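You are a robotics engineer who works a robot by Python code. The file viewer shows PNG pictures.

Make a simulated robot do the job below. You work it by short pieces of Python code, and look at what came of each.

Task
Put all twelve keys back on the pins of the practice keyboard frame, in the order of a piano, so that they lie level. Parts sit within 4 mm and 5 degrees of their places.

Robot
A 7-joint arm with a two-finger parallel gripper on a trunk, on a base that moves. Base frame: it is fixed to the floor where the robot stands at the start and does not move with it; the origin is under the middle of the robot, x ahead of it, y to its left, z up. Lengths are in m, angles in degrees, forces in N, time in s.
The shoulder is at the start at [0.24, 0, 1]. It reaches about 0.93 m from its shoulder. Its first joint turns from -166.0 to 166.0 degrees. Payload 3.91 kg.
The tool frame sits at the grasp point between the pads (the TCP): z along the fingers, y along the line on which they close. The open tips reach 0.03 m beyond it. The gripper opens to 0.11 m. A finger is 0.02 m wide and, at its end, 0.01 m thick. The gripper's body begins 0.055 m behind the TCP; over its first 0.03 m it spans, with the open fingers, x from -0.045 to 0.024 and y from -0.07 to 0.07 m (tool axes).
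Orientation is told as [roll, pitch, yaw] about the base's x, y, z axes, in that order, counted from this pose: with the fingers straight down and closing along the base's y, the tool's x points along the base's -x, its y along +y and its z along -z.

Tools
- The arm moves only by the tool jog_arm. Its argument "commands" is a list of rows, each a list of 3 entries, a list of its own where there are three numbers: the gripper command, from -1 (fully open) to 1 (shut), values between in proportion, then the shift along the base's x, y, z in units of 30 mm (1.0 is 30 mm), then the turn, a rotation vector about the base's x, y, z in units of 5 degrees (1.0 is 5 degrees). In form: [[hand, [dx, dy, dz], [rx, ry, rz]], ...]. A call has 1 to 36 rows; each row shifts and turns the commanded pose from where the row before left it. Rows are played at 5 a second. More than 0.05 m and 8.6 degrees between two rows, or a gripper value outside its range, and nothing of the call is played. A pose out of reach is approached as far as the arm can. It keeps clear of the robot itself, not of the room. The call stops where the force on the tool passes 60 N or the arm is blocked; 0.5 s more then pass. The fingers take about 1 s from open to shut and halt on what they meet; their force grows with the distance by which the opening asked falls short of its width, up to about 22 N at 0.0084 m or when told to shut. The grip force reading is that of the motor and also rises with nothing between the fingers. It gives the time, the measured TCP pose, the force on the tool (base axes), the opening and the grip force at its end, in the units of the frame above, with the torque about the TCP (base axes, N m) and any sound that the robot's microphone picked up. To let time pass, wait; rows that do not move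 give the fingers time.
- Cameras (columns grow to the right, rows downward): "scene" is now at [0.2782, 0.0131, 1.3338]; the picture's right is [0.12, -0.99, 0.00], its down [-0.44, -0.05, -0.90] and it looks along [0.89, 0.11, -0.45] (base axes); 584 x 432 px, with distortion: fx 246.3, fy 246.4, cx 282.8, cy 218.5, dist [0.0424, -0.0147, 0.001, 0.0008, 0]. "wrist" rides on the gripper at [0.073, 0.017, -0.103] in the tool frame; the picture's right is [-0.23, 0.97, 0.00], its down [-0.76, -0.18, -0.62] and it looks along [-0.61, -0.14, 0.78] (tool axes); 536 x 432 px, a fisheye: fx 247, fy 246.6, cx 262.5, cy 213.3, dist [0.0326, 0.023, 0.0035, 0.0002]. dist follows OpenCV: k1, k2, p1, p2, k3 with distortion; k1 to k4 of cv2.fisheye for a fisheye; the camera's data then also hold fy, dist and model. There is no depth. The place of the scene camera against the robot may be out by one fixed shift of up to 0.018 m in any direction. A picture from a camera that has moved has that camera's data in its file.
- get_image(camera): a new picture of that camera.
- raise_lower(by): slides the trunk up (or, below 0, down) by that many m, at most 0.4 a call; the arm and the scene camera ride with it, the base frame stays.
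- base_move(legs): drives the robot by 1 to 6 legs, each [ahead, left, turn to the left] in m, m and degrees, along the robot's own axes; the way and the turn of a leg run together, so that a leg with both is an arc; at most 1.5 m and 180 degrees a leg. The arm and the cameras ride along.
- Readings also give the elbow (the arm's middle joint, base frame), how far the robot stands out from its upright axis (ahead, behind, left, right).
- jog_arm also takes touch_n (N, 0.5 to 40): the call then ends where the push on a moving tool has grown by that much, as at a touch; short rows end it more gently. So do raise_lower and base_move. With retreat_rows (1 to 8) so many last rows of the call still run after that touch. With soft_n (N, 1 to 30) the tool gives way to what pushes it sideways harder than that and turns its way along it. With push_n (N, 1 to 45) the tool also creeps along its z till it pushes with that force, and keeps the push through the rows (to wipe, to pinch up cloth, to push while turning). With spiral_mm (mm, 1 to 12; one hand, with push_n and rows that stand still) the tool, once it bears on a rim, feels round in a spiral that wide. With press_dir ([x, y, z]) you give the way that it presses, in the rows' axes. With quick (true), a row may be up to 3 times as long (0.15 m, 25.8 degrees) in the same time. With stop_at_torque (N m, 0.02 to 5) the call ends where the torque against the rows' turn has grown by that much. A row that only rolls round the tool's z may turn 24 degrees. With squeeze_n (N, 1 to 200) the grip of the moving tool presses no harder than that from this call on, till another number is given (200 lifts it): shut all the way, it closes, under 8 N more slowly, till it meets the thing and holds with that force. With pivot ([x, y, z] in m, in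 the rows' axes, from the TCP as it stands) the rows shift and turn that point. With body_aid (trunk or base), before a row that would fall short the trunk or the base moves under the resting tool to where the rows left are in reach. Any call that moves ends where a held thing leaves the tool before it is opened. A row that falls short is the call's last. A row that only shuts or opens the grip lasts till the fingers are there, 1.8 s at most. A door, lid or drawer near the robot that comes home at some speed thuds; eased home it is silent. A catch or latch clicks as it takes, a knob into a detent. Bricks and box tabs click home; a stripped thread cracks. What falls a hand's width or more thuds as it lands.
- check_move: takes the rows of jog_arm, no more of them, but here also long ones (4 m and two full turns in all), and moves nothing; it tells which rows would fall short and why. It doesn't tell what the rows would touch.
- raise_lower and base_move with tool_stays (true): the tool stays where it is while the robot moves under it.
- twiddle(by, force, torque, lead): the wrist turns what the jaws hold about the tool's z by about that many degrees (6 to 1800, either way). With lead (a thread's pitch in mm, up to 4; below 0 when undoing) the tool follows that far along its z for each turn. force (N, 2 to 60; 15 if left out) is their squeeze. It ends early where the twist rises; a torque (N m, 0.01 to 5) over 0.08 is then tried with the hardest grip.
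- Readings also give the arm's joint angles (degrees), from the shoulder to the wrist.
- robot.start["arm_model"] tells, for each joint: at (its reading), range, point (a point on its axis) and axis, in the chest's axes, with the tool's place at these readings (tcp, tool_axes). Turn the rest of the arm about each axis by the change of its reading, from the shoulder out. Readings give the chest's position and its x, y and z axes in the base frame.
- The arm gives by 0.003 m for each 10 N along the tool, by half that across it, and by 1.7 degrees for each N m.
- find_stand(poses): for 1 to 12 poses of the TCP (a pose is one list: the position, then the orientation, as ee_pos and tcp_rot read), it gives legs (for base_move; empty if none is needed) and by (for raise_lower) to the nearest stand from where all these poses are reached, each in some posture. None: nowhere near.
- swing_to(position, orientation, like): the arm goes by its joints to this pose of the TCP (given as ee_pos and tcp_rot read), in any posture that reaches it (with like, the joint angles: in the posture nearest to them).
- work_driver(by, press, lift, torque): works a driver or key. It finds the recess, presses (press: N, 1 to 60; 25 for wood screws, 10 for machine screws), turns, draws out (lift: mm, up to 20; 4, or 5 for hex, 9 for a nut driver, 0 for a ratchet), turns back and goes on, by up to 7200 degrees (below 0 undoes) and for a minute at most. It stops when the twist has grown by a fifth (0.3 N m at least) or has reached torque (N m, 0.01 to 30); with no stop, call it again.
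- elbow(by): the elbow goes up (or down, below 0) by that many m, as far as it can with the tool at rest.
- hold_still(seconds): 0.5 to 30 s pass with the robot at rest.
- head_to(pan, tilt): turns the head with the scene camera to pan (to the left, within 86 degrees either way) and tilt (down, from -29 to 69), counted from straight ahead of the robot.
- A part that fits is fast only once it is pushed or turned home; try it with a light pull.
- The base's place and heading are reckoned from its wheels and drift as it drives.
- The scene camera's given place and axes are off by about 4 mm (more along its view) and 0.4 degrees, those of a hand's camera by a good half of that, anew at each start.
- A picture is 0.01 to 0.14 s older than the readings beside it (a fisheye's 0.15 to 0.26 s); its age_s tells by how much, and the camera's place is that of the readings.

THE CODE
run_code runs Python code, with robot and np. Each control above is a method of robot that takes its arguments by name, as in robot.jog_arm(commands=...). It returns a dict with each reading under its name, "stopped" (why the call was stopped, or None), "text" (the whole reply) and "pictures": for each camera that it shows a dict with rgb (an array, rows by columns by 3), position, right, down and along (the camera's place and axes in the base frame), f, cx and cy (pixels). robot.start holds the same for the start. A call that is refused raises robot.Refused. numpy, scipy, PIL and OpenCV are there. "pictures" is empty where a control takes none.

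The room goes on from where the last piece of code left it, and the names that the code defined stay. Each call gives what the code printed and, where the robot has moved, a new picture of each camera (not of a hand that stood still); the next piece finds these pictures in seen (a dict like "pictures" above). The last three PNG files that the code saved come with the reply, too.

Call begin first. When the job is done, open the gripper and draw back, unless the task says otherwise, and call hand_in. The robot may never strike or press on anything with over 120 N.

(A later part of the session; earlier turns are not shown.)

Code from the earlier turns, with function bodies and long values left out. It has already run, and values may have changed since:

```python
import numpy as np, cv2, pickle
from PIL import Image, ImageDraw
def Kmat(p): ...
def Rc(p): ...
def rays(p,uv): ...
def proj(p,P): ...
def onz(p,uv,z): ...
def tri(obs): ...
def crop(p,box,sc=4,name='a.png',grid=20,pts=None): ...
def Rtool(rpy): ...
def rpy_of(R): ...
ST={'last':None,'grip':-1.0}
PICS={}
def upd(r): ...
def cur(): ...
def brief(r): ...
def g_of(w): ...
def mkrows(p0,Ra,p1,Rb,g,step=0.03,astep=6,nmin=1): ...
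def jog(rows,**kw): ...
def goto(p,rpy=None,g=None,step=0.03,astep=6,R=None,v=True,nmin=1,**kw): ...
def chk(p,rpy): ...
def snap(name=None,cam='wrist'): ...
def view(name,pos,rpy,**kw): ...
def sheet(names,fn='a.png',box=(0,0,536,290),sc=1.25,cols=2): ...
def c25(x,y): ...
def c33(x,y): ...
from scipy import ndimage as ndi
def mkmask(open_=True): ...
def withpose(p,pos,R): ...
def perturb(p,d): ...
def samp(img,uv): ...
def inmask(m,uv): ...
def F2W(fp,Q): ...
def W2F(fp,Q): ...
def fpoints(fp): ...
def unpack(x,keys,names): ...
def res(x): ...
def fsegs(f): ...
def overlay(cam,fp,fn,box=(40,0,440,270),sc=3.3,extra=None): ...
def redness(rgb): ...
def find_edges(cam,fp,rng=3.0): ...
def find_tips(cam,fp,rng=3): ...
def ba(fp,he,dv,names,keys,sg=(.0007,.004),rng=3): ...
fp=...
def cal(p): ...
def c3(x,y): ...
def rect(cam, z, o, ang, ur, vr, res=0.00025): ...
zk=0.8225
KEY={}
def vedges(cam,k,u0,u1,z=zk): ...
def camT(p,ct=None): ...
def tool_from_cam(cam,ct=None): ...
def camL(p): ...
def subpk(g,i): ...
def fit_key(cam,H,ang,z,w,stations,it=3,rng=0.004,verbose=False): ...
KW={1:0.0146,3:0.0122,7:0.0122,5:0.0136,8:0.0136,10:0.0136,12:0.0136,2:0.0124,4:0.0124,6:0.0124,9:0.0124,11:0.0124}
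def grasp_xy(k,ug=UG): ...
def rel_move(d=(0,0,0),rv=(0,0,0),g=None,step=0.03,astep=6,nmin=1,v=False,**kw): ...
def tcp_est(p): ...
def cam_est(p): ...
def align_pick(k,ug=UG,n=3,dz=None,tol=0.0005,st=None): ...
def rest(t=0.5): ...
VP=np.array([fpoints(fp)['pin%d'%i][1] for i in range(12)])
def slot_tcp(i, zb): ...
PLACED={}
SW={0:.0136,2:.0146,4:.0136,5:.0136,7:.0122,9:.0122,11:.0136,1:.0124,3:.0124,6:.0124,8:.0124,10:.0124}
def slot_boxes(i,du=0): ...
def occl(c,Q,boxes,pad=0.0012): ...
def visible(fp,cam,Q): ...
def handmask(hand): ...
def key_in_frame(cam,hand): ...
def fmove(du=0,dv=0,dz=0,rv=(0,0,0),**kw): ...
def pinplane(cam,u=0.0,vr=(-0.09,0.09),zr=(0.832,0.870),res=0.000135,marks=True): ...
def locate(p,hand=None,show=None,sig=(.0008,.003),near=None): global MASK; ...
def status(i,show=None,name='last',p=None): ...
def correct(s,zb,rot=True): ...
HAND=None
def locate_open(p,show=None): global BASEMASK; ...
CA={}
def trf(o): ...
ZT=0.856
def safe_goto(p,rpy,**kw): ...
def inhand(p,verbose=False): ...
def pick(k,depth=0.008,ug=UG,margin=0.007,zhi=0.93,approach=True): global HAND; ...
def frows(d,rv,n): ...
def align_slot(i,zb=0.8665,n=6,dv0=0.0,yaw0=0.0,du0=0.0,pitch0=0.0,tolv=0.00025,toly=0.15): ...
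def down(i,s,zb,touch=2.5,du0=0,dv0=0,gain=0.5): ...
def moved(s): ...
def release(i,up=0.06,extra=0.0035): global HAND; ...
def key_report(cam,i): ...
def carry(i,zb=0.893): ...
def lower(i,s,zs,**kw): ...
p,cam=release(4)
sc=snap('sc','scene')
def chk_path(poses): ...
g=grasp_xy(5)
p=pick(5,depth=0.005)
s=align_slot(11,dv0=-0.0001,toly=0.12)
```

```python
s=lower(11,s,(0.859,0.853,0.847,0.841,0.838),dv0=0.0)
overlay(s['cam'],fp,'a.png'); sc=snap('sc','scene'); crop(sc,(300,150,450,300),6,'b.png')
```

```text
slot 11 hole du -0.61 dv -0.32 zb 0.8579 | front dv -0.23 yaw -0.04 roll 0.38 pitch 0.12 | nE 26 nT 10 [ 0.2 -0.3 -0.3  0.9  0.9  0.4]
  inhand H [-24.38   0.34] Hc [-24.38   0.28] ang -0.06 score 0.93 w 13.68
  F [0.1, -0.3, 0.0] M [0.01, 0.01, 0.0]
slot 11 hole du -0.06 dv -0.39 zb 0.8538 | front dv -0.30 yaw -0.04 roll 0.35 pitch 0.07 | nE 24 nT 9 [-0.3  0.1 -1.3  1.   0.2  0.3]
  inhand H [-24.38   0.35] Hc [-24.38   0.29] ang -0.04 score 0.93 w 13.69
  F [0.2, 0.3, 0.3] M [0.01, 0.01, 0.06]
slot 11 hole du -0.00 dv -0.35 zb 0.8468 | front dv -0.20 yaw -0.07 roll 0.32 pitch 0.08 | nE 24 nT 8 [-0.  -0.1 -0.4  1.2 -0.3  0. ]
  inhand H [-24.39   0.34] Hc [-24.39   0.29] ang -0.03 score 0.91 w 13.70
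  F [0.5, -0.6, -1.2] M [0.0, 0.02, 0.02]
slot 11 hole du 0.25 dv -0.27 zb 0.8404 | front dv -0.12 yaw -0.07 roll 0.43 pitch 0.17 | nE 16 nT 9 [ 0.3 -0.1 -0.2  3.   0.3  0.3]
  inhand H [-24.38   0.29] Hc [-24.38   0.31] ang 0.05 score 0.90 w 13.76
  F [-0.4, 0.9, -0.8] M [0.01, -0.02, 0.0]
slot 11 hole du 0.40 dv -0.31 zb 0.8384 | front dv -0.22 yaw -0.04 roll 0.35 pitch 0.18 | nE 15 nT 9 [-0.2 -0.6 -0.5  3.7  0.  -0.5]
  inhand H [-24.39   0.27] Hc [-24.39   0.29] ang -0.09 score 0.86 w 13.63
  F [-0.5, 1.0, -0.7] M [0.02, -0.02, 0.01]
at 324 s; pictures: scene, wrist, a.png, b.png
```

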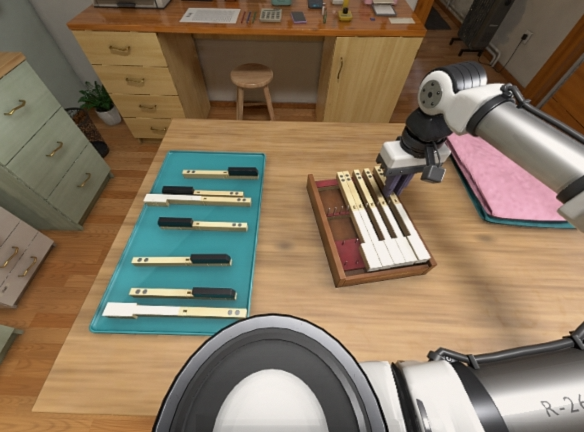

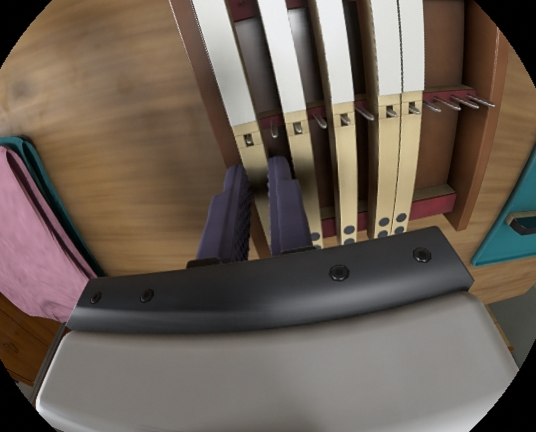

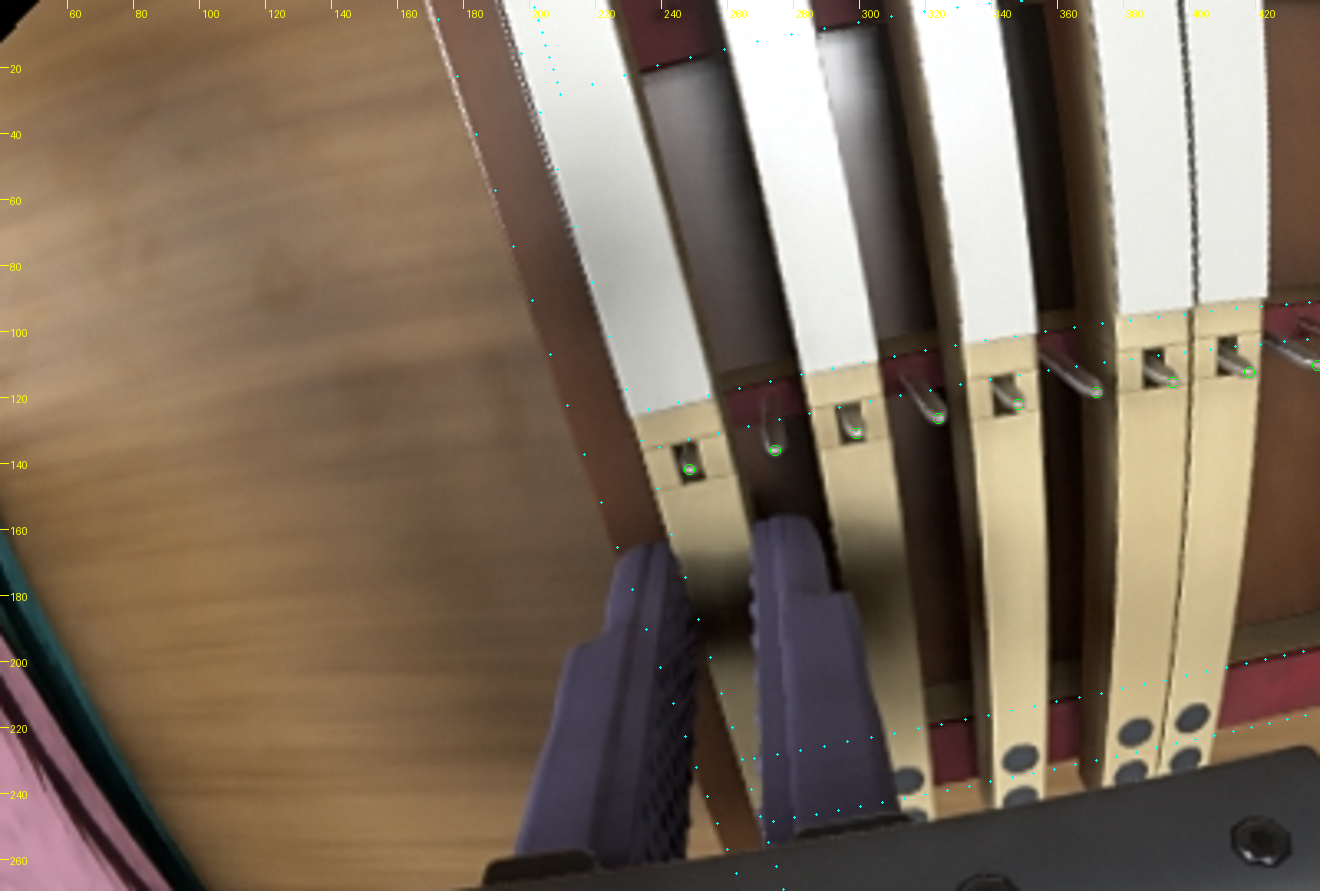

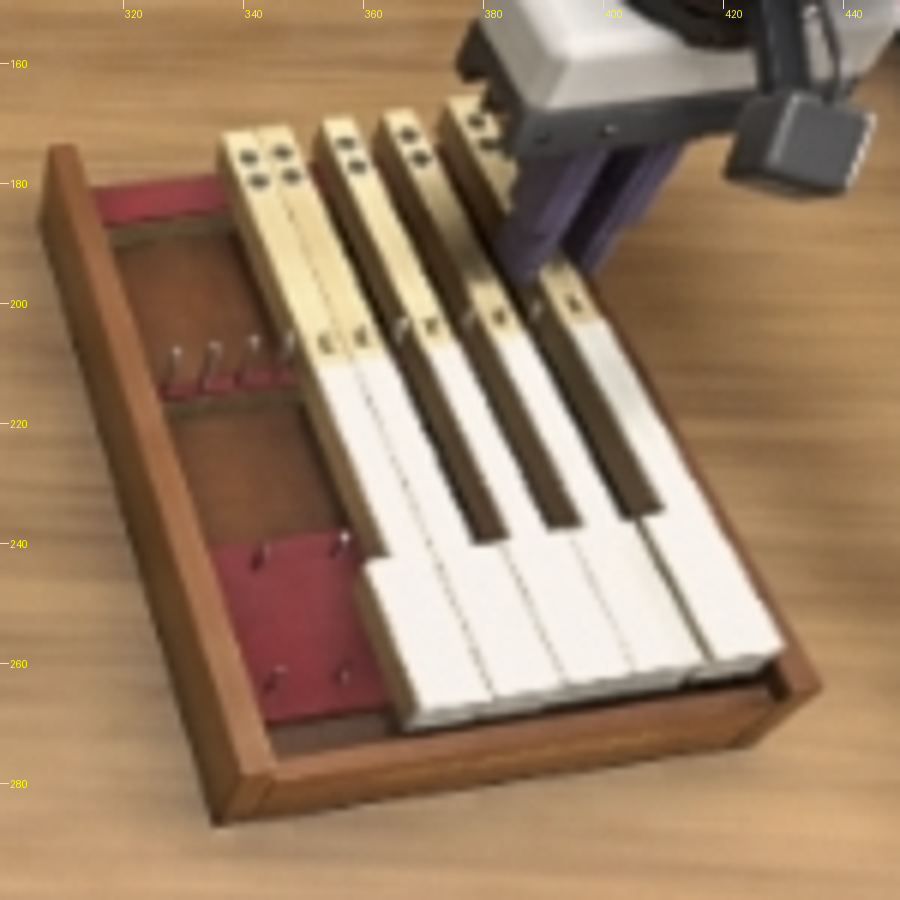

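```python
p,cam=release(11)
rel_move(g=-1,nmin=5)
view('o1',[1.12,-0.275,0.925],[0,0,9]); view('o0',[1.03,-0.29,0.925],[0,0,9])
def topview(cam,ur=(-0.15,0.12),vr=(-0.095,0.095),res=0.0002,z=None,marks=True):
    im=Image.fromarray(rect(cam,z or ZT,(fp['x'],fp['y']),fp['yaw'],ur,vr,res)); d=ImageDraw.Draw(im)
    if marks:
      for j in range(12):
        for u in np.arange(-0.08,0.115,0.02):
            x=(u-ur[0])/res; y=(vr[1]-VP[j])/res; d.line([x-3,y,x+3,y],fill=(255,0,0))
    return im
def edges_of(cam,i,u,z=None):
    res=0.00005; o=F2W(fp,[0,VP[i],0])[0]
    im=rect(cam,z or ZT,o,fp['yaw'],(u-.003,u+.003),(-0.010,0.010),res).astype(float)
    pr=im[...,:2].mean((1,2)); v=0.010-np.arange(len(pr))*res; g=ndi.gaussian_filter1d(pr,4,order=1); w=SW[i]/2
    m1=abs(v-w)<0.0018; m2=abs(v+w)<0.0018
    i1=np.argmax(np.where(m1,g,-1e9)); i2=np.argmin(np.where(m2,g,1e9))
    return VP[i]+v[i1],VP[i]+v[i2]
def gaps(cam,us,slots):
    for u in us:
        print('u',u,' '.join('[%d: %.1f..%.1f off %.2f]'%(i,*(np.array(e:=edges_of(cam,i,u))*1e3),(np.mean(e)-VP[i])*1e3) for i in slots))
for n in('o0','o1'):
    CA[n],info=locate_open(PICS[n]); print(info['nE'],info['nT'],info['d'])
gaps(CA['o0'],[-0.082,-0.05,-0.015],[5,7,9,11]); gaps(CA['o1'],[-0.015,0.02,0.06,0.105],[5,7,9,11])
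topview(CA['o0']).save('a.png'); topview(CA['o1']).save('b.png')
```

```text
o1 [1.1204, -0.2737, 0.9244] [-0.2, -0.3, 9.2] [79.6, 107.0, -84.1, 103.7, 107.6, -91.2, 16.0] [0.7798, -0.3959, 1.1069]
o0 [1.0297, -0.2907, 0.9256] [-0.2, 0.0, 8.7] [94.7, 107.2, -79.2, 117.5, 109.9, -91.5, 15.8] [0.6877, -0.4101, 1.1084]
37 13 [-0.1 -1.5 -0.   0.7  1.1  0.4]
19 12 [-0.4 -0.9  0.3  2.9  0.6  2.2]
u -0.082 [5: 11.4..-2.1 off 0.50] [7: -16.1..-28.2 off 0.20] [9: -42.0..-54.1 off 0.28] [11: -68.2..-81.6 off -0.13]
u -0.05 [5: 11.3..-2.1 off 0.43] [7: -16.2..-28.3 off 0.07] [9: -42.2..-54.2 off 0.10] [11: -68.2..-81.6 off -0.15]
u -0.015 [5: 11.2..-2.1 off 0.40] [7: -16.4..-28.5 off -0.13] [9: -42.4..-54.4 off -0.10] [11: -68.4..-81.9 off -0.38]
u -0.015 [5: 11.0..-2.3 off 0.17] [7: -16.8..-28.6 off -0.38] [9: -42.4..-54.4 off -0.10] [11: -68.3..-82.0 off -0.40]
u 0.02 [5: 10.6..-2.6 off -0.18] [7: -17.0..-28.6 off -0.47] [9: -42.4..-54.5 off -0.10] [11: -68.0..-81.4 off 0.08]
u 0.06 [5: 10.3..-2.8 off -0.43] [7: -16.9..-29.0 off -0.60] [9: -42.8..-54.6 off -0.38] [11: -68.2..-81.6 off -0.13]
u 0.105 [5: 9.9..-2.7 off -0.60] [7: -17.3..-29.2 off -0.90] [9: -43.2..-54.8 off -0.68] [11: -68.4..-81.9 off -0.40]
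at 336 s; pictures: scene, wrist, a.png, b.png
```

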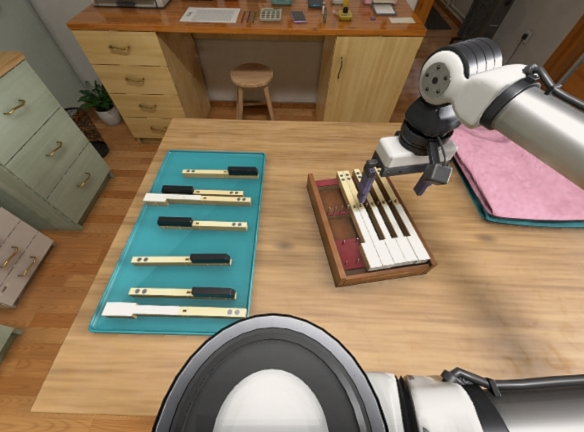

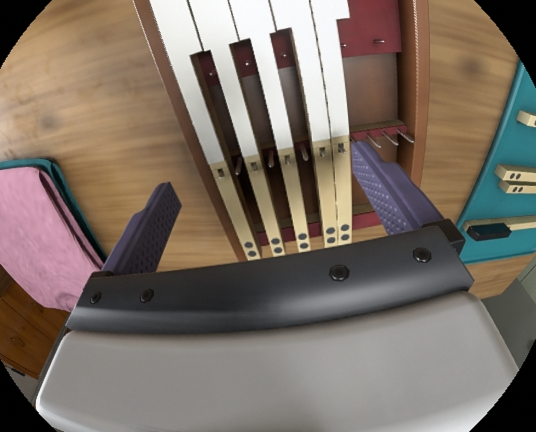

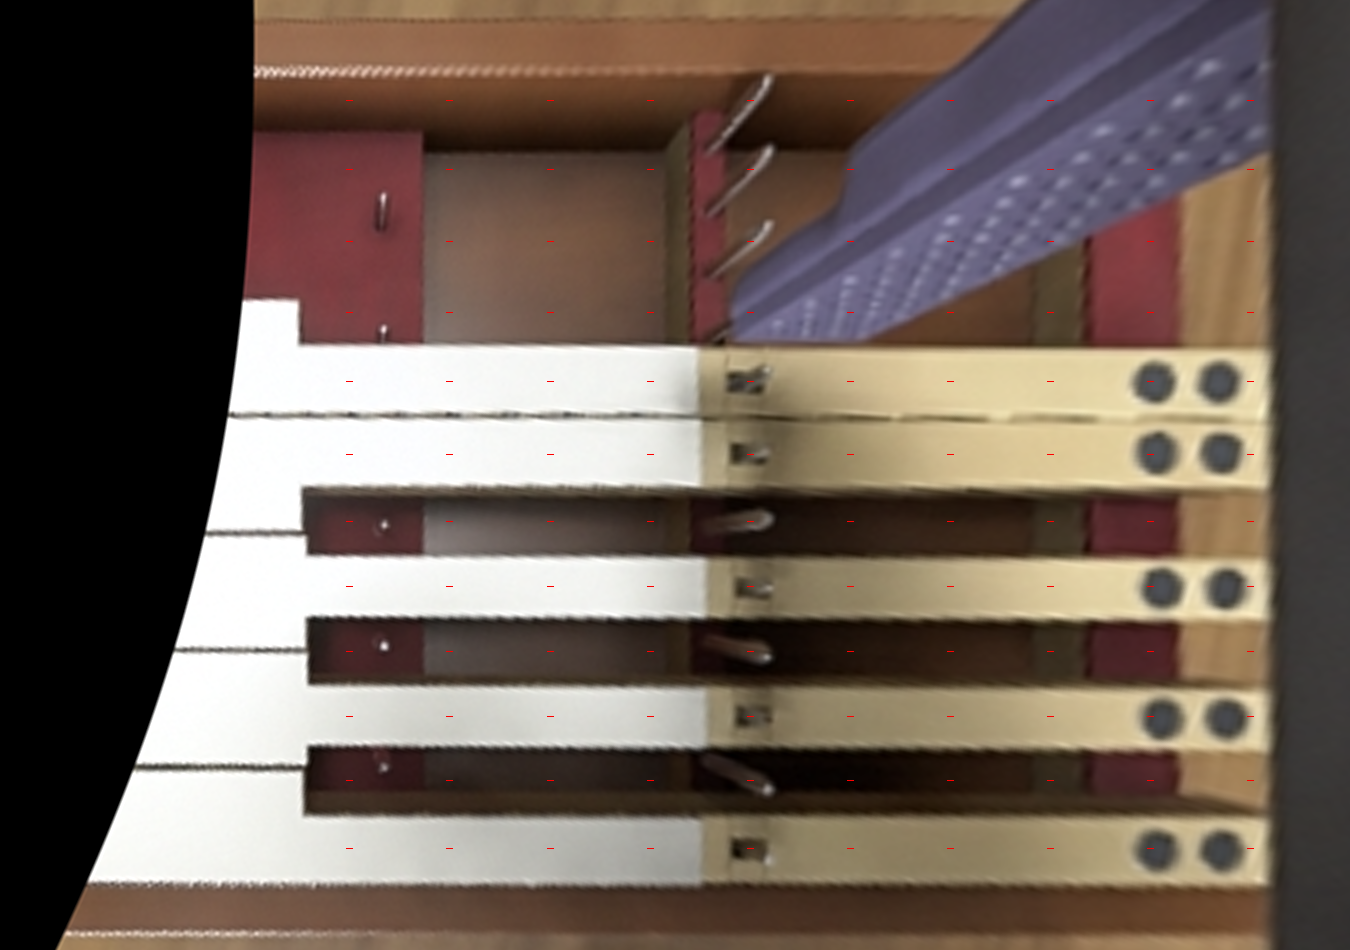

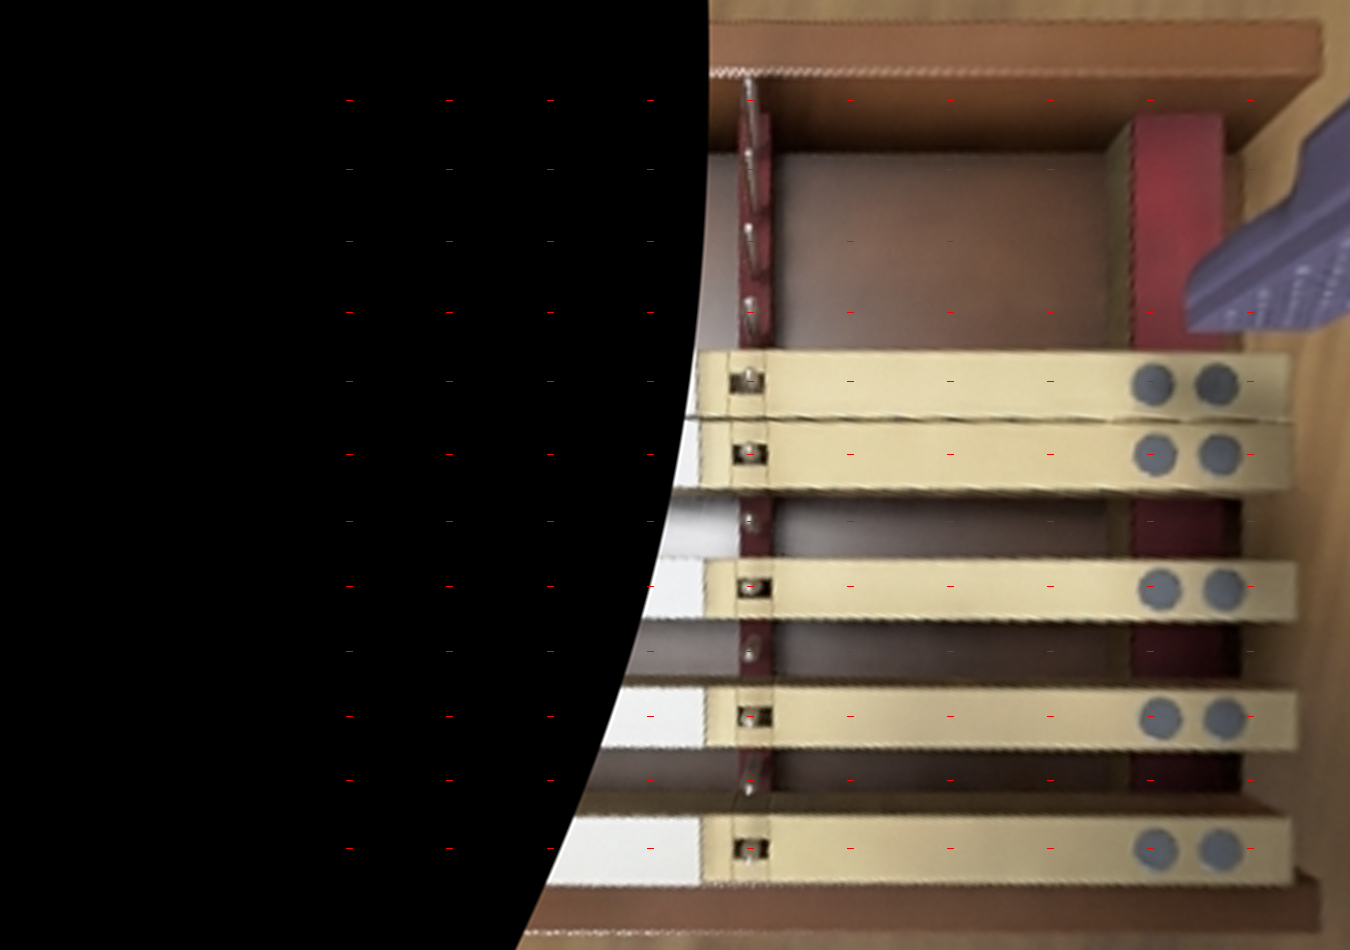

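```python
k=9; ug=-0.024; HAND=None
safe_goto([*grasp_xy(k,ug),0.93],[0,0,KEY[k]['ang']],g=g_of(0.022))
safe_goto([*grasp_xy(k,ug),0.885],[0,0,KEY[k]['ang']],step=0.015)
p=snap('last'); c=cam_est(p)
Image.fromarray(rect(c,zk+0.012,KEY[k]['H'],KEY[k]['ang'],(-0.11,0.03),(-0.03,0.03),0.00012)).save('a.png')
crop(p,(150,0,400,270),3,'b.png'); print(tcp_est(p)[0],grasp_xy(k,ug))
```

```text
[1.1059 0.1591 0.8835] [1.1057 0.1586]
at 342 s; pictures: scene, wrist, a.png, b.png
```

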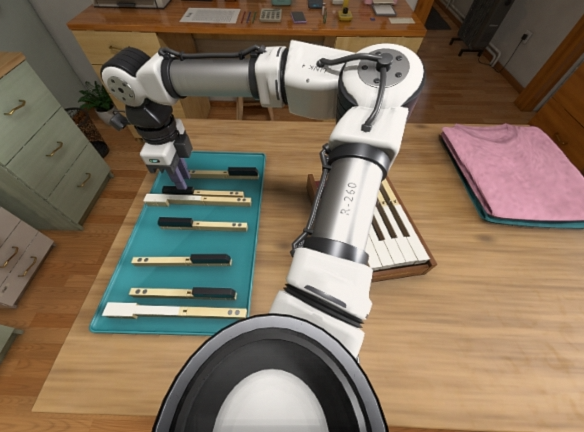

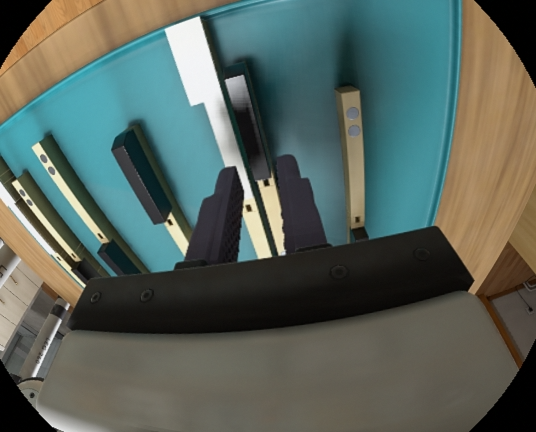

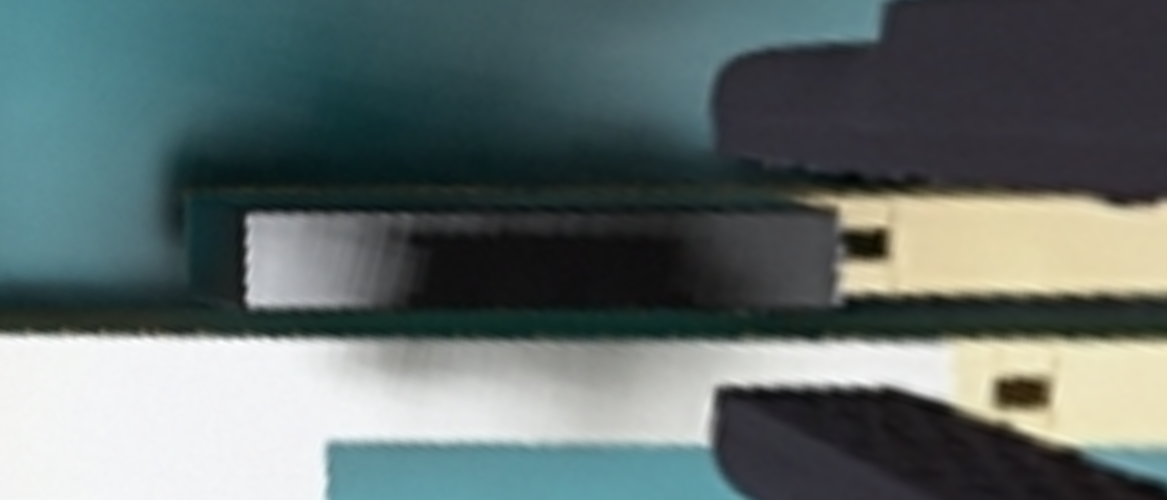

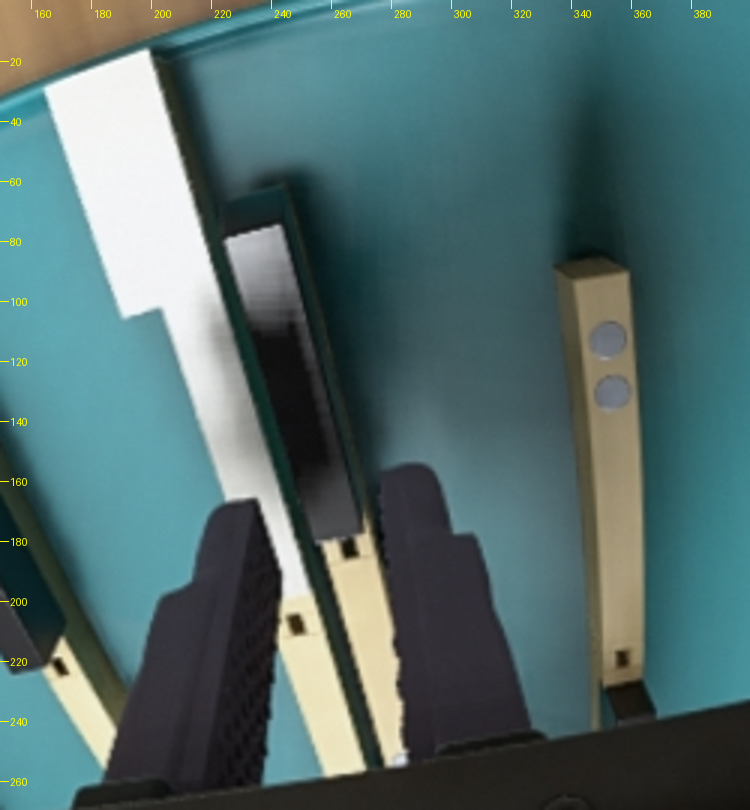

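```python
t,R=tcp_est(p)
r=rel_move((-0.0013,-0.0005,0.8565-t[2]),step=0.003,touch_n=3,v=True); assert not r['stopped']
rest(); r=rel_move(g=1.0,nmin=3); r=rest(); brief(r); p0=snap('last')
r=rel_move((0,0,0.006),step=0.002); rest(); p1=snap('last')
r=rel_move((0.025,0,0),step=0.005,touch_n=4,v=True); rest(); p2=snap('last')
r=rel_move((0,0,-0.0065),step=0.001,touch_n=2,v=True)
r=rel_move(g=g_of(0.02),nmin=3); rest(); r=rel_move((0,0,0.03),step=0.008); rest()
KEY[9]['H']=KEY[9]['H']+[0.025,0,0]
safe_goto([*(grasp_xy(9,0.06)),0.89],[0,0,KEY[9]['ang']],g=g_of(0.04)); p3=snap('last')
Image.fromarray(np.hstack([np.array(crop(q,(170,0,370,270),1.7,None)) for q in (p0,p1,p2,p3)])).save('a.png')
f=fit_key(cam_est(p3),KEY[9]['H'],KEY[9]['ang'],zk,KW[9],[0.01,0.02,0.03,0.04,0.05],verbose=True); print(f,KEY[9])
```

```text
t 344.0 pos [1.1042, 0.1569, 0.8554] rot [-0.1, 0.3, -92.3] F [-0.4, 0.2, 1.3] M [0.04, 0.02, -0.02] w 0.0224 ff 0.2 | stop: None
    q [27.0, 106.9, -92.9, 108.1, 105.3, -81.8, 171.8] elb [1.0077, -0.1912, 1.0999] chest [0.5841, -0.0636, 0.9983] []
t 346.2 pos [1.1042, 0.1568, 0.8557] rot [-0.1, 0.3, -92.3] F [-0.3, -0.2, 0.3] M [0.01, -0.01, 0.05] w 0.0116 ff 21.7 | stop: None
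    q [27.0, 106.9, -92.9, 108.2, 105.3, -81.8, 171.8] elb [1.0077, -0.1912, 1.0999] chest [0.5841, -0.0637, 0.9983] []
t 349.2 pos [1.1304, 0.1568, 0.8625] rot [0.0, 0.4, -92.2] F [0.2, -0.6, 0.0] M [0.03, 0.02, 0.03] w 0.0116 ff 22.2 | stop: None
    q [25.9, 106.9, -93.4, 103.1, 105.9, -82.7, 167.9] elb [1.008, -0.1833, 1.101] chest [0.5841, -0.0637, 0.998] []
t 351.5 pos [1.1292, 0.1566, 0.8554] rot [0.0, 0.4, -92.2] F [0.5, -0.1, -0.9] M [0.02, 0.0, 0.0] w 0.0116 ff 21.6 | stop: None
    q [25.7, 106.5, -93.8, 103.3, 105.3, -82.4, 168.1] elb [1.0091, -0.1837, 1.0974] chest [0.5841, -0.0637, 0.9981] []
  stations [10. 20. 30. 40. 50.] V [-0.09 -0.03  0.01 -0.02 -0.09] W [12.47 12.57 12.31 12.42 12.43]
{'H': array([1.129 , 0.1343]), 'Hc': array([1.129 , 0.1343]), 'ang': np.float64(-92.31038918008969), 'score': np.float32(0.92432463), 'w': np.float64(0.012440634693963597), 'n': 5} {'H': array([1.1297, 0.1346, 0.8225]), 'ang': np.float64(-92.33431095743275), 't': 'B'}
at 356 s; pictures: scene, wrist, a.png
```

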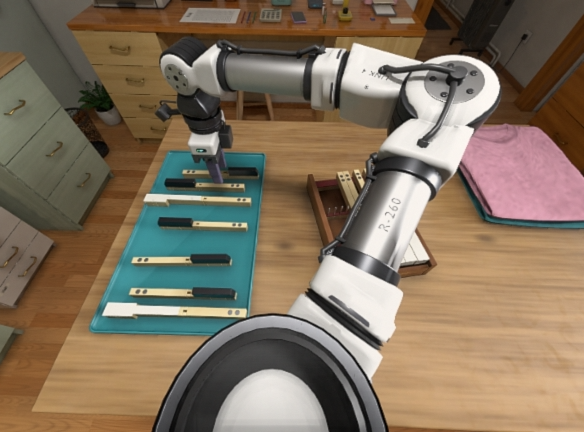

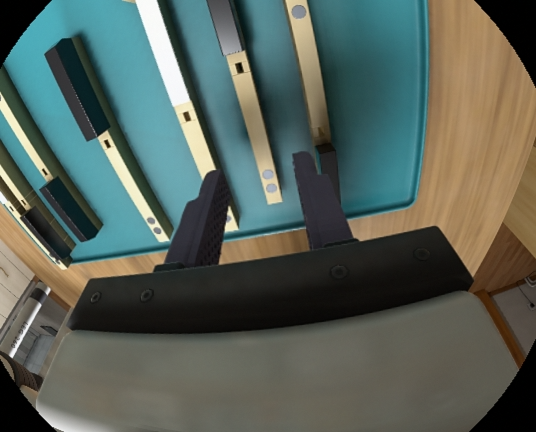

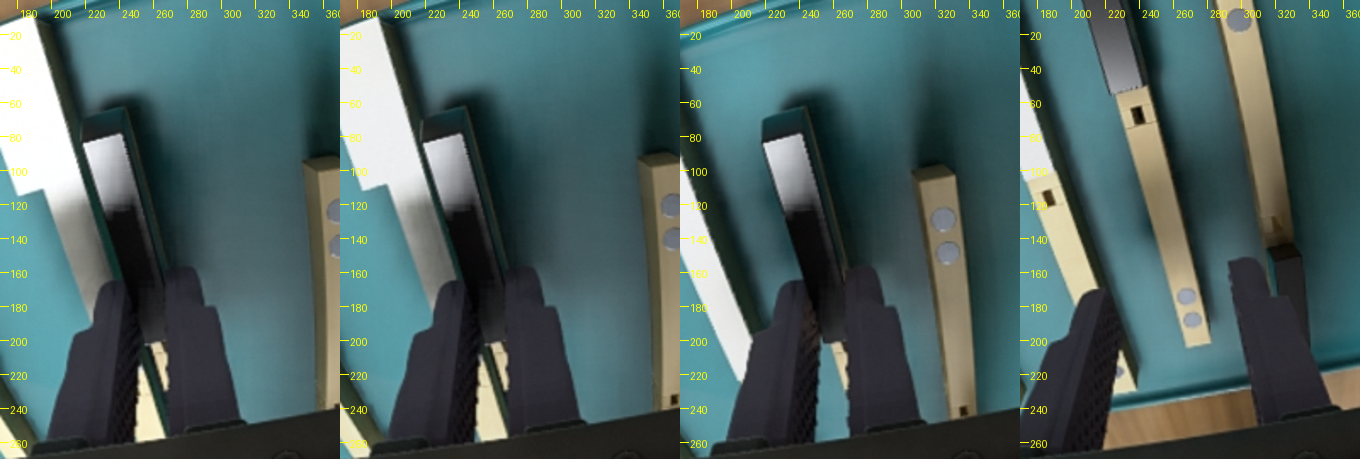

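```python
KEY[9]['H']=np.r_[f['Hc'],zk]; KEY[9]['ang']=f['ang']
_fk=fit_key
def fit_key(cam,H,ang,z,w,stations,it=3,rng=0.004,verbose=False):
    if max(stations)-min(stations)>0.03: return _fk(cam,H,ang,z,w,stations,it,rng,verbose)
    for _ in range(2):
        f=_fk(cam,H,ang,z,w,[0.0055,0.0056,0.0057],1,rng,verbose); H=f['H']; rng=0.002
    a=np.radians(ang); n=np.array([-np.sin(a),np.cos(a)])
    # side edges beside the hole
    res=0.0001; V=[];Wd=[]
    for u in (-0.002,0.003,0.008):
        im=rect(cam,z,H,ang,(u-.002,u+.002),(-0.010,0.010),res).astype(float); pr=im[...,:2].mean((1,2)); v=0.010-np.arange(len(pr))*res
        g=ndi.gaussian_filter1d(pr,2.5,order=1)
        i1=np.argmax(np.where(abs(v-w/2)<.001,g,-1e9)); i2=np.argmin(np.where(abs(v+w/2)<.001,g,1e9))
        V.append((v[i1]+v[i2])/2); Wd.append(v[i1]-v[i2])
    return dict(H=H,Hc=H+n*np.median(V),ang=ang,score=f['score'],w=np.median(Wd),n=3)
p=pick(9,depth=0.0048,approach=False); crop(p,(150,0,400,270),3,'b.png')
```

```text
align 9 d [  0.25  -0.79 -11.82] rv [-0.25  0.01  0.28] score 0.93 w 12.4 z 0.8718
align 9 d [0.61 0.34 0.46] rv [ 0.24  0.17 -0.12] score 0.91 w 12.4 z 0.8595
at depth 4.2 [  0.16  -0.22 -92.16]
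width 0.0114 22.2 zin -0.0258
  inhand H [-24.12   0.24] Hc [-24.12   0.29] ang 0.00 score 0.81 w 12.50
t 366.4 pos [1.1278, 0.1095, 0.9378] rot [0.1, -0.3, -92.2] F [0.6, -0.9, -0.2] M [-0.01, -0.03, 0.01] w 0.0114 ff 22.3 | stop: None
    q [33.5, 112.0, -85.3, 103.7, 112.3, -89.4, 163.1] elb [0.9789, -0.2193, 1.1331] chest [0.5834, -0.0636, 0.9966] []
  inhand H [-23.74   0.2 ] Hc [-23.74  -0.2 ] ang 0.00 score 0.79 w 13.40
at 366 s; pictures: scene, wrist, b.png
```

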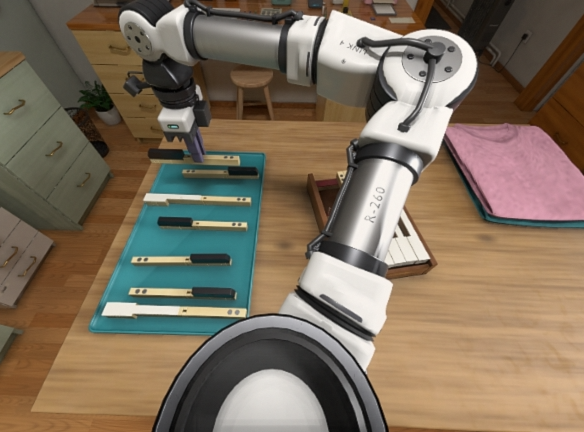

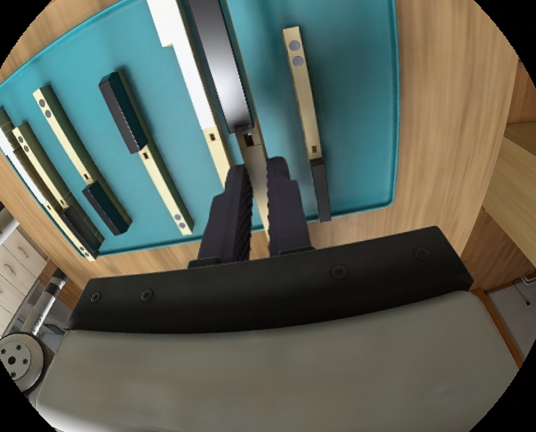

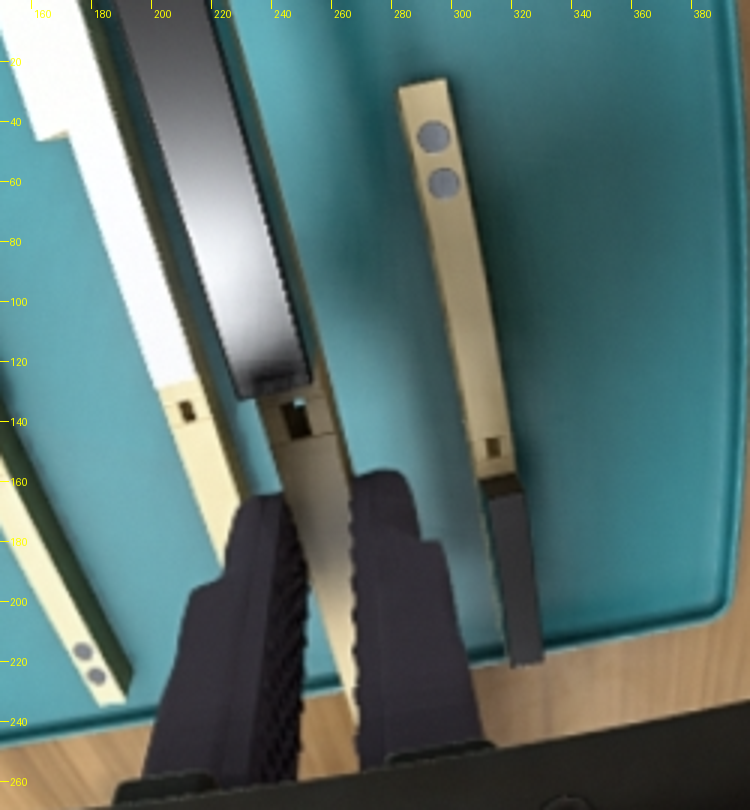

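```python
def carry(i,zb=0.893):
    tg=slot_tcp(i,zb); safe_goto(tg,[0,0,fp['yaw']],step=0.025,astep=5)
    safe_goto(slot_tcp(i,0.880),[0,0,fp['yaw']],step=0.01)
    p=snap('last'); f=inhand(p); W_=KEY[HAND['k']]['t']=='W'
    if abs(f['H'][0]-HAND['H'][0])>0.001 or abs(f['ang'])>0.6: raise RuntimeError('key moved in hand')
    Y=lambda f:(f['H'][1]+f['Hc'][1])/2 if W_ else f['H'][1]-0.00004
    HAND['z']+=float(np.clip(0.6*(0.00033-Y(f))*121/18.7,-0.0015,0.0015)); f=inhand(p); print('  zin',round(HAND['z'],4))
    HAND['H']=np.array([f['H'][0],Y(f)]); return p
def neigh(cam,i):
    for u in (-0.065,-0.04,-0.015,0.008,0.07,0.10):
        out=[]
        for j in (i-1,i+1):
            if j in PLACED:
                e=edges_of(cam,j,u); out.append('[%d: L %.2f R %.2f]'%(j,(e[0]-VP[j]-SW[j]/2)*1e3,(e[1]-VP[j]+SW[j]/2)*1e3))
        print('  u',u,*out)
carry(6); s=align_slot(6,du0=0.0006,toly=0.12,zb=0.8675)
neigh(s['cam'],6)
overlay(s['cam'],fp,'a.png'); topview(s['cam'],ur=(-0.09,0.12),vr=(-0.06,0.04),res=0.00016).save('b.png')
```

```text
inhand H [-24.34   0.26] Hc [-24.34   0.21] ang 0.00 score 0.93 w 12.50
  inhand H [-24.49   0.32] Hc [-24.49   0.27] ang 0.00 score 0.93 w 12.50
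  zin -0.0254
slot 6 hole du -1.08 dv 0.79 zb 0.8809 | front dv 0.61 yaw 0.09 roll -0.09 pitch 0.23 | nE 31 nT 10 [-0.8 -0.6  0.7  2.1 -1.1 -1. ]
slot 6 hole du 1.02 dv 0.52 zb 0.8672 | front dv 0.85 yaw -0.17 roll 0.00 pitch 0.20 | nE 28 nT 11 [ 0.5 -0.2  0.7  1.5  1.5  0.2]
slot 6 hole du 0.85 dv -0.10 zb 0.8680 | front dv -0.74 yaw 0.31 roll -0.07 pitch 0.31 | nE 29 nT 11 [-0.9 -0.5  0.2  2.6 -0.6 -1.1]
slot 6 hole du 0.79 dv -0.79 zb 0.8671 | front dv -0.61 yaw -0.09 roll 0.03 pitch 0.35 | nE 29 nT 11 [ 0.2 -0.6 -0.   3.1  0.2  0.7]
slot 6 hole du 0.37 dv 0.42 zb 0.8675 | front dv 0.42 yaw -0.00 roll -0.11 pitch 0.10 | nE 30 nT 11 [-0.6 -0.6  0.2  2.2  0.3 -1. ]
slot 6 hole du 0.65 dv 0.29 zb 0.8671 | front dv 0.35 yaw -0.03 roll -0.12 pitch 0.11 | nE 27 nT 11 [-0.6 -0.6  0.3  2.4 -0.  -0.7]
slot 6 hole du 0.55 dv 0.24 zb 0.8674 | front dv 0.26 yaw -0.01 roll -0.13 pitch 0.18 | nE 29 nT 11 [-0.5 -0.5  0.3  2.5 -0.1 -1.1]
aligned True {'pin5': [-0.13, 0.22], 'pin8': [0.06, -0.1]}
  u -0.065 [5: L 0.25 R 0.35] [7: L -0.95 R -0.05]
  u -0.04 [5: L 0.20 R 0.25] [7: L 0.90 R -0.10]
  u -0.015 [5: L 0.05 R 0.35] [7: L -1.25 R -0.20]
  u 0.008 [5: L -0.05 R 0.40] [7: L -0.15 R 0.15]
  u 0.07 [5: L -1.00 R -0.05] [7: L -0.00 R 1.50]
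  u 0.1 [5: L 1.65 R 1.80] [7: L -1.75 R -0.15]
at 384 s; pictures: scene, wrist, a.png, b.png
```

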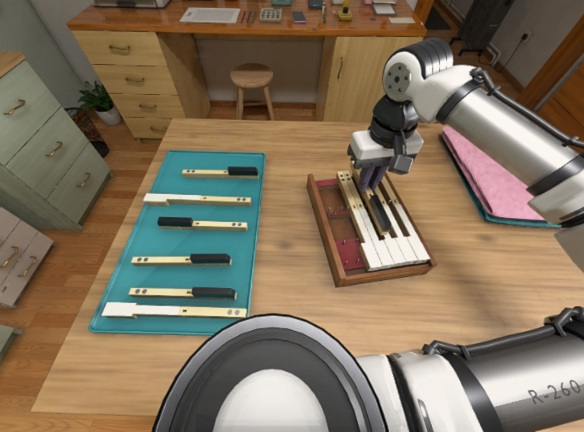

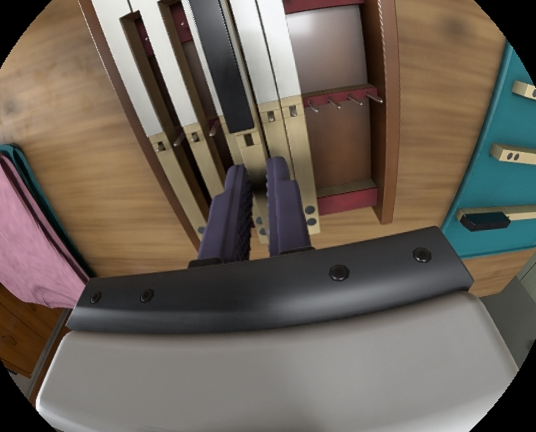

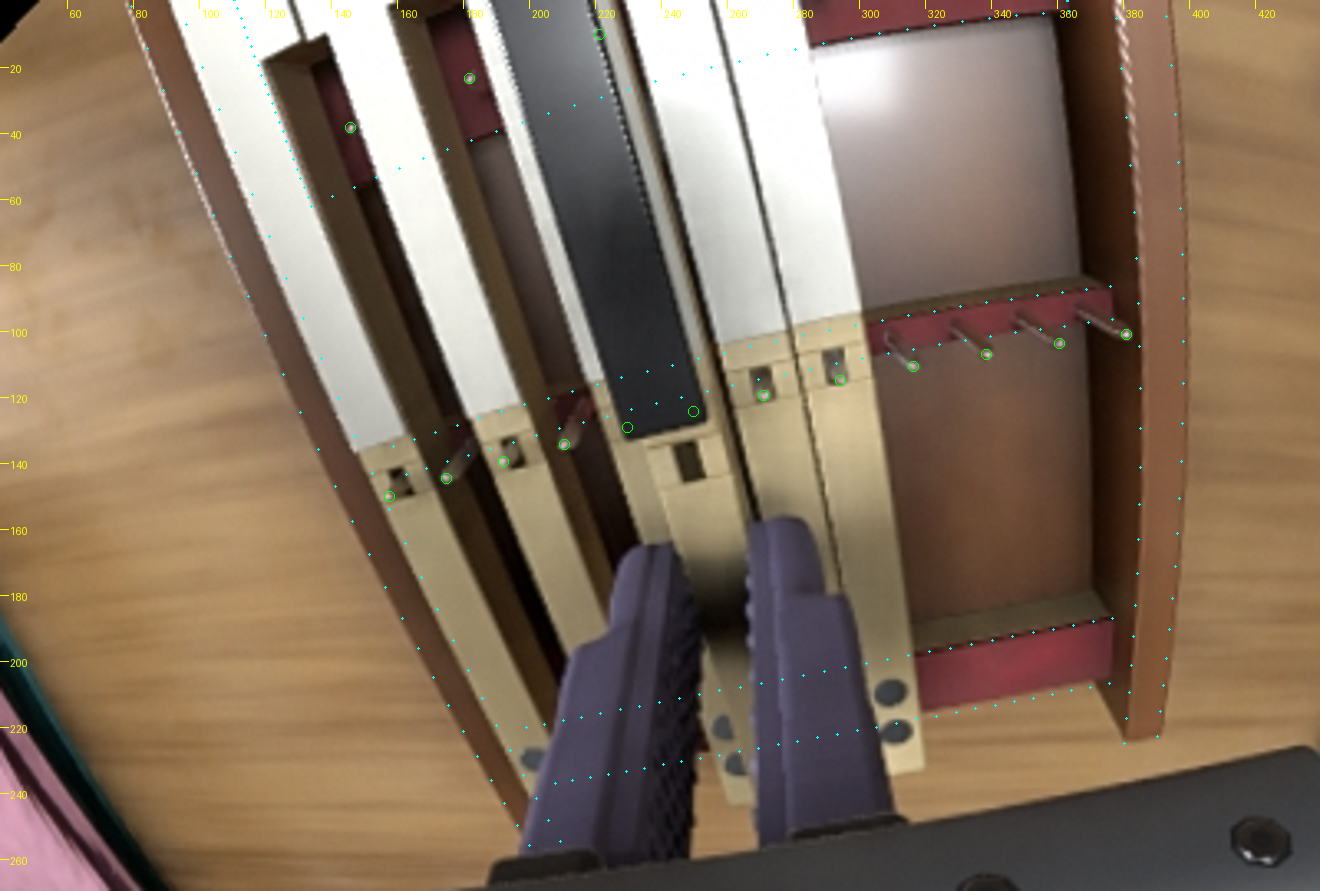

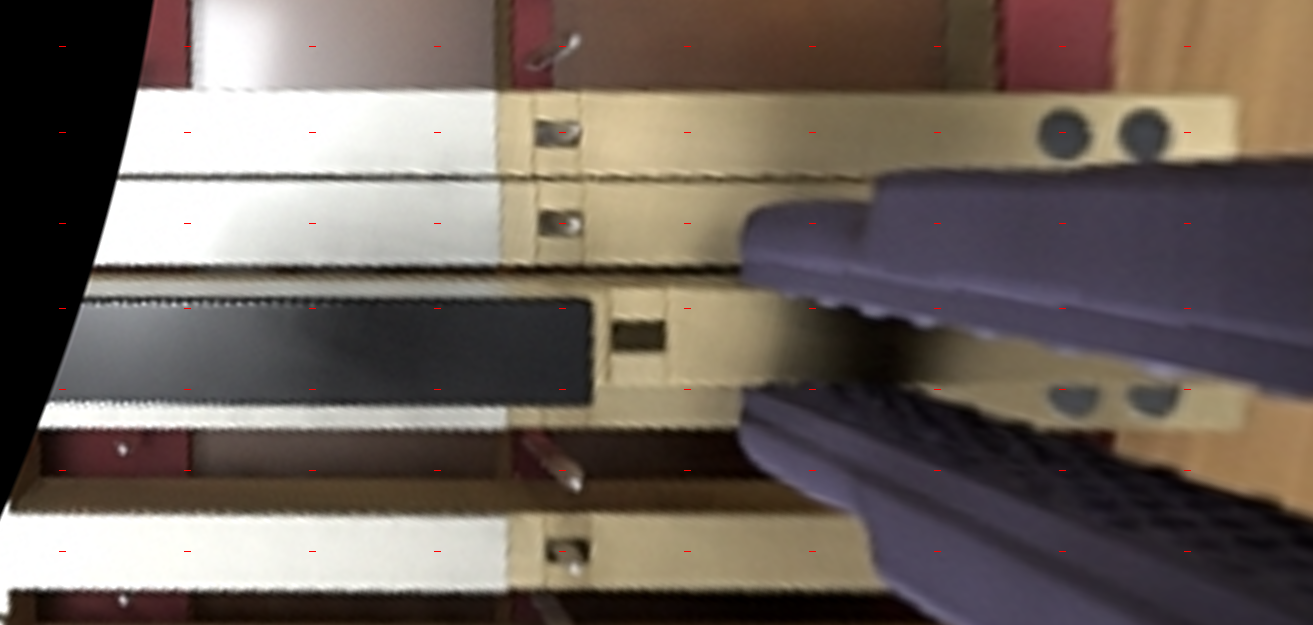

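```python
def blackedge(p):
    res=0.00005; out=[]
    for u in (-0.055,-0.02):
        im=rect(camL(p),HAND['z']+0.012,HAND['H'],0,(u-.004,u+.004),(-0.009,-0.003),res).astype(float); pr=im.mean((1,2)); g=ndi.gaussian_filter1d(pr,4,order=1)
        out.append(round((-0.003-subpk(g,int(np.argmax(g)))*res)*1e3,2))
    return out
def moved(s):
    if KEY[HAND['k']]['t']=='B':
        be=blackedge(s['p']); print('  black edge',be)
        return bool(s['stopped']) or abs(s['f']['H'][0]-HAND['H'][0])>0.0007 or abs(be[0]-HAND['be'][0])>0.35
    return bool(s['stopped']) or abs(s['f']['H'][0]-HAND['H'][0])>0.0007 or abs(s['f']['ang'])>0.35 or abs(s['f']['w']-KW[HAND['k']])>0.0003
HAND['be']=blackedge(s['p']); print(HAND['be'])
s=lower(6,s,(0.859,0.853,0.847,0.8418),dv0=0.0001,du0=0.0006)
overlay(s['cam'],fp,'a.png'); sc=snap('sc','scene'); crop(sc,(300,150,450,300),6,'b.png')
```

```text
[np.float64(-6.07), np.float64(-6.23)]
slot 6 hole du 0.52 dv 0.08 zb 0.8598 | front dv 0.09 yaw -0.01 roll -0.04 pitch 0.16 | nE 29 nT 12 [-0.5 -1.  -0.1  2.8  0.6 -0.8]
  inhand H [-24.49   0.34] Hc [-24.49   0.29] ang 0.00 score 0.93 w 12.50
  F [0.5, 0.0, -0.3] M [0.0, -0.01, 0.0]
  black edge [np.float64(-6.06), np.float64(-6.24)]
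slot 6 hole du 0.48 dv -0.10 zb 0.8531 | front dv -0.03 yaw -0.03 roll -0.05 pitch 0.08 | nE 28 nT 11 [-0.6 -0.3  0.3  1.3  0.3 -0.4]
  inhand H [-24.5    0.33] Hc [-24.5    0.28] ang 0.00 score 0.93 w 12.50
  F [0.0, 0.1, -0.4] M [-0.02, -0.01, -0.05]
  black edge [np.float64(-6.05), np.float64(-6.24)]
slot 6 hole du 0.81 dv -0.19 zb 0.8471 | front dv -0.24 yaw 0.02 roll -0.09 pitch 0.04 | nE 26 nT 12 [-0.1 -0.5  0.1  1.7  0.5 -1.2]
  inhand H [-24.5    0.33] Hc [-24.5    0.33] ang 0.00 score 0.92 w 12.60
  F [0.0, -0.8, -1.0] M [0.02, 0.04, 0.01]
  black edge [np.float64(-6.05), np.float64(-6.24)]
slot 6 hole du 0.45 dv 0.02 zb 0.8416 | front dv 0.02 yaw 0.00 roll -0.08 pitch 0.05 | nE 26 nT 12 [-0.6 -0.5  1.   1.   0.3 -0.8]
  inhand H [-24.48   0.31] Hc [-24.48   0.36] ang 0.00 score 0.87 w 12.50
  F [0.4, 0.6, -0.2] M [0.02, -0.02, 0.02]
  black edge [np.float64(-6.04), np.float64(-6.24)]
at 393 s; pictures: scene, wrist, a.png, b.png
```

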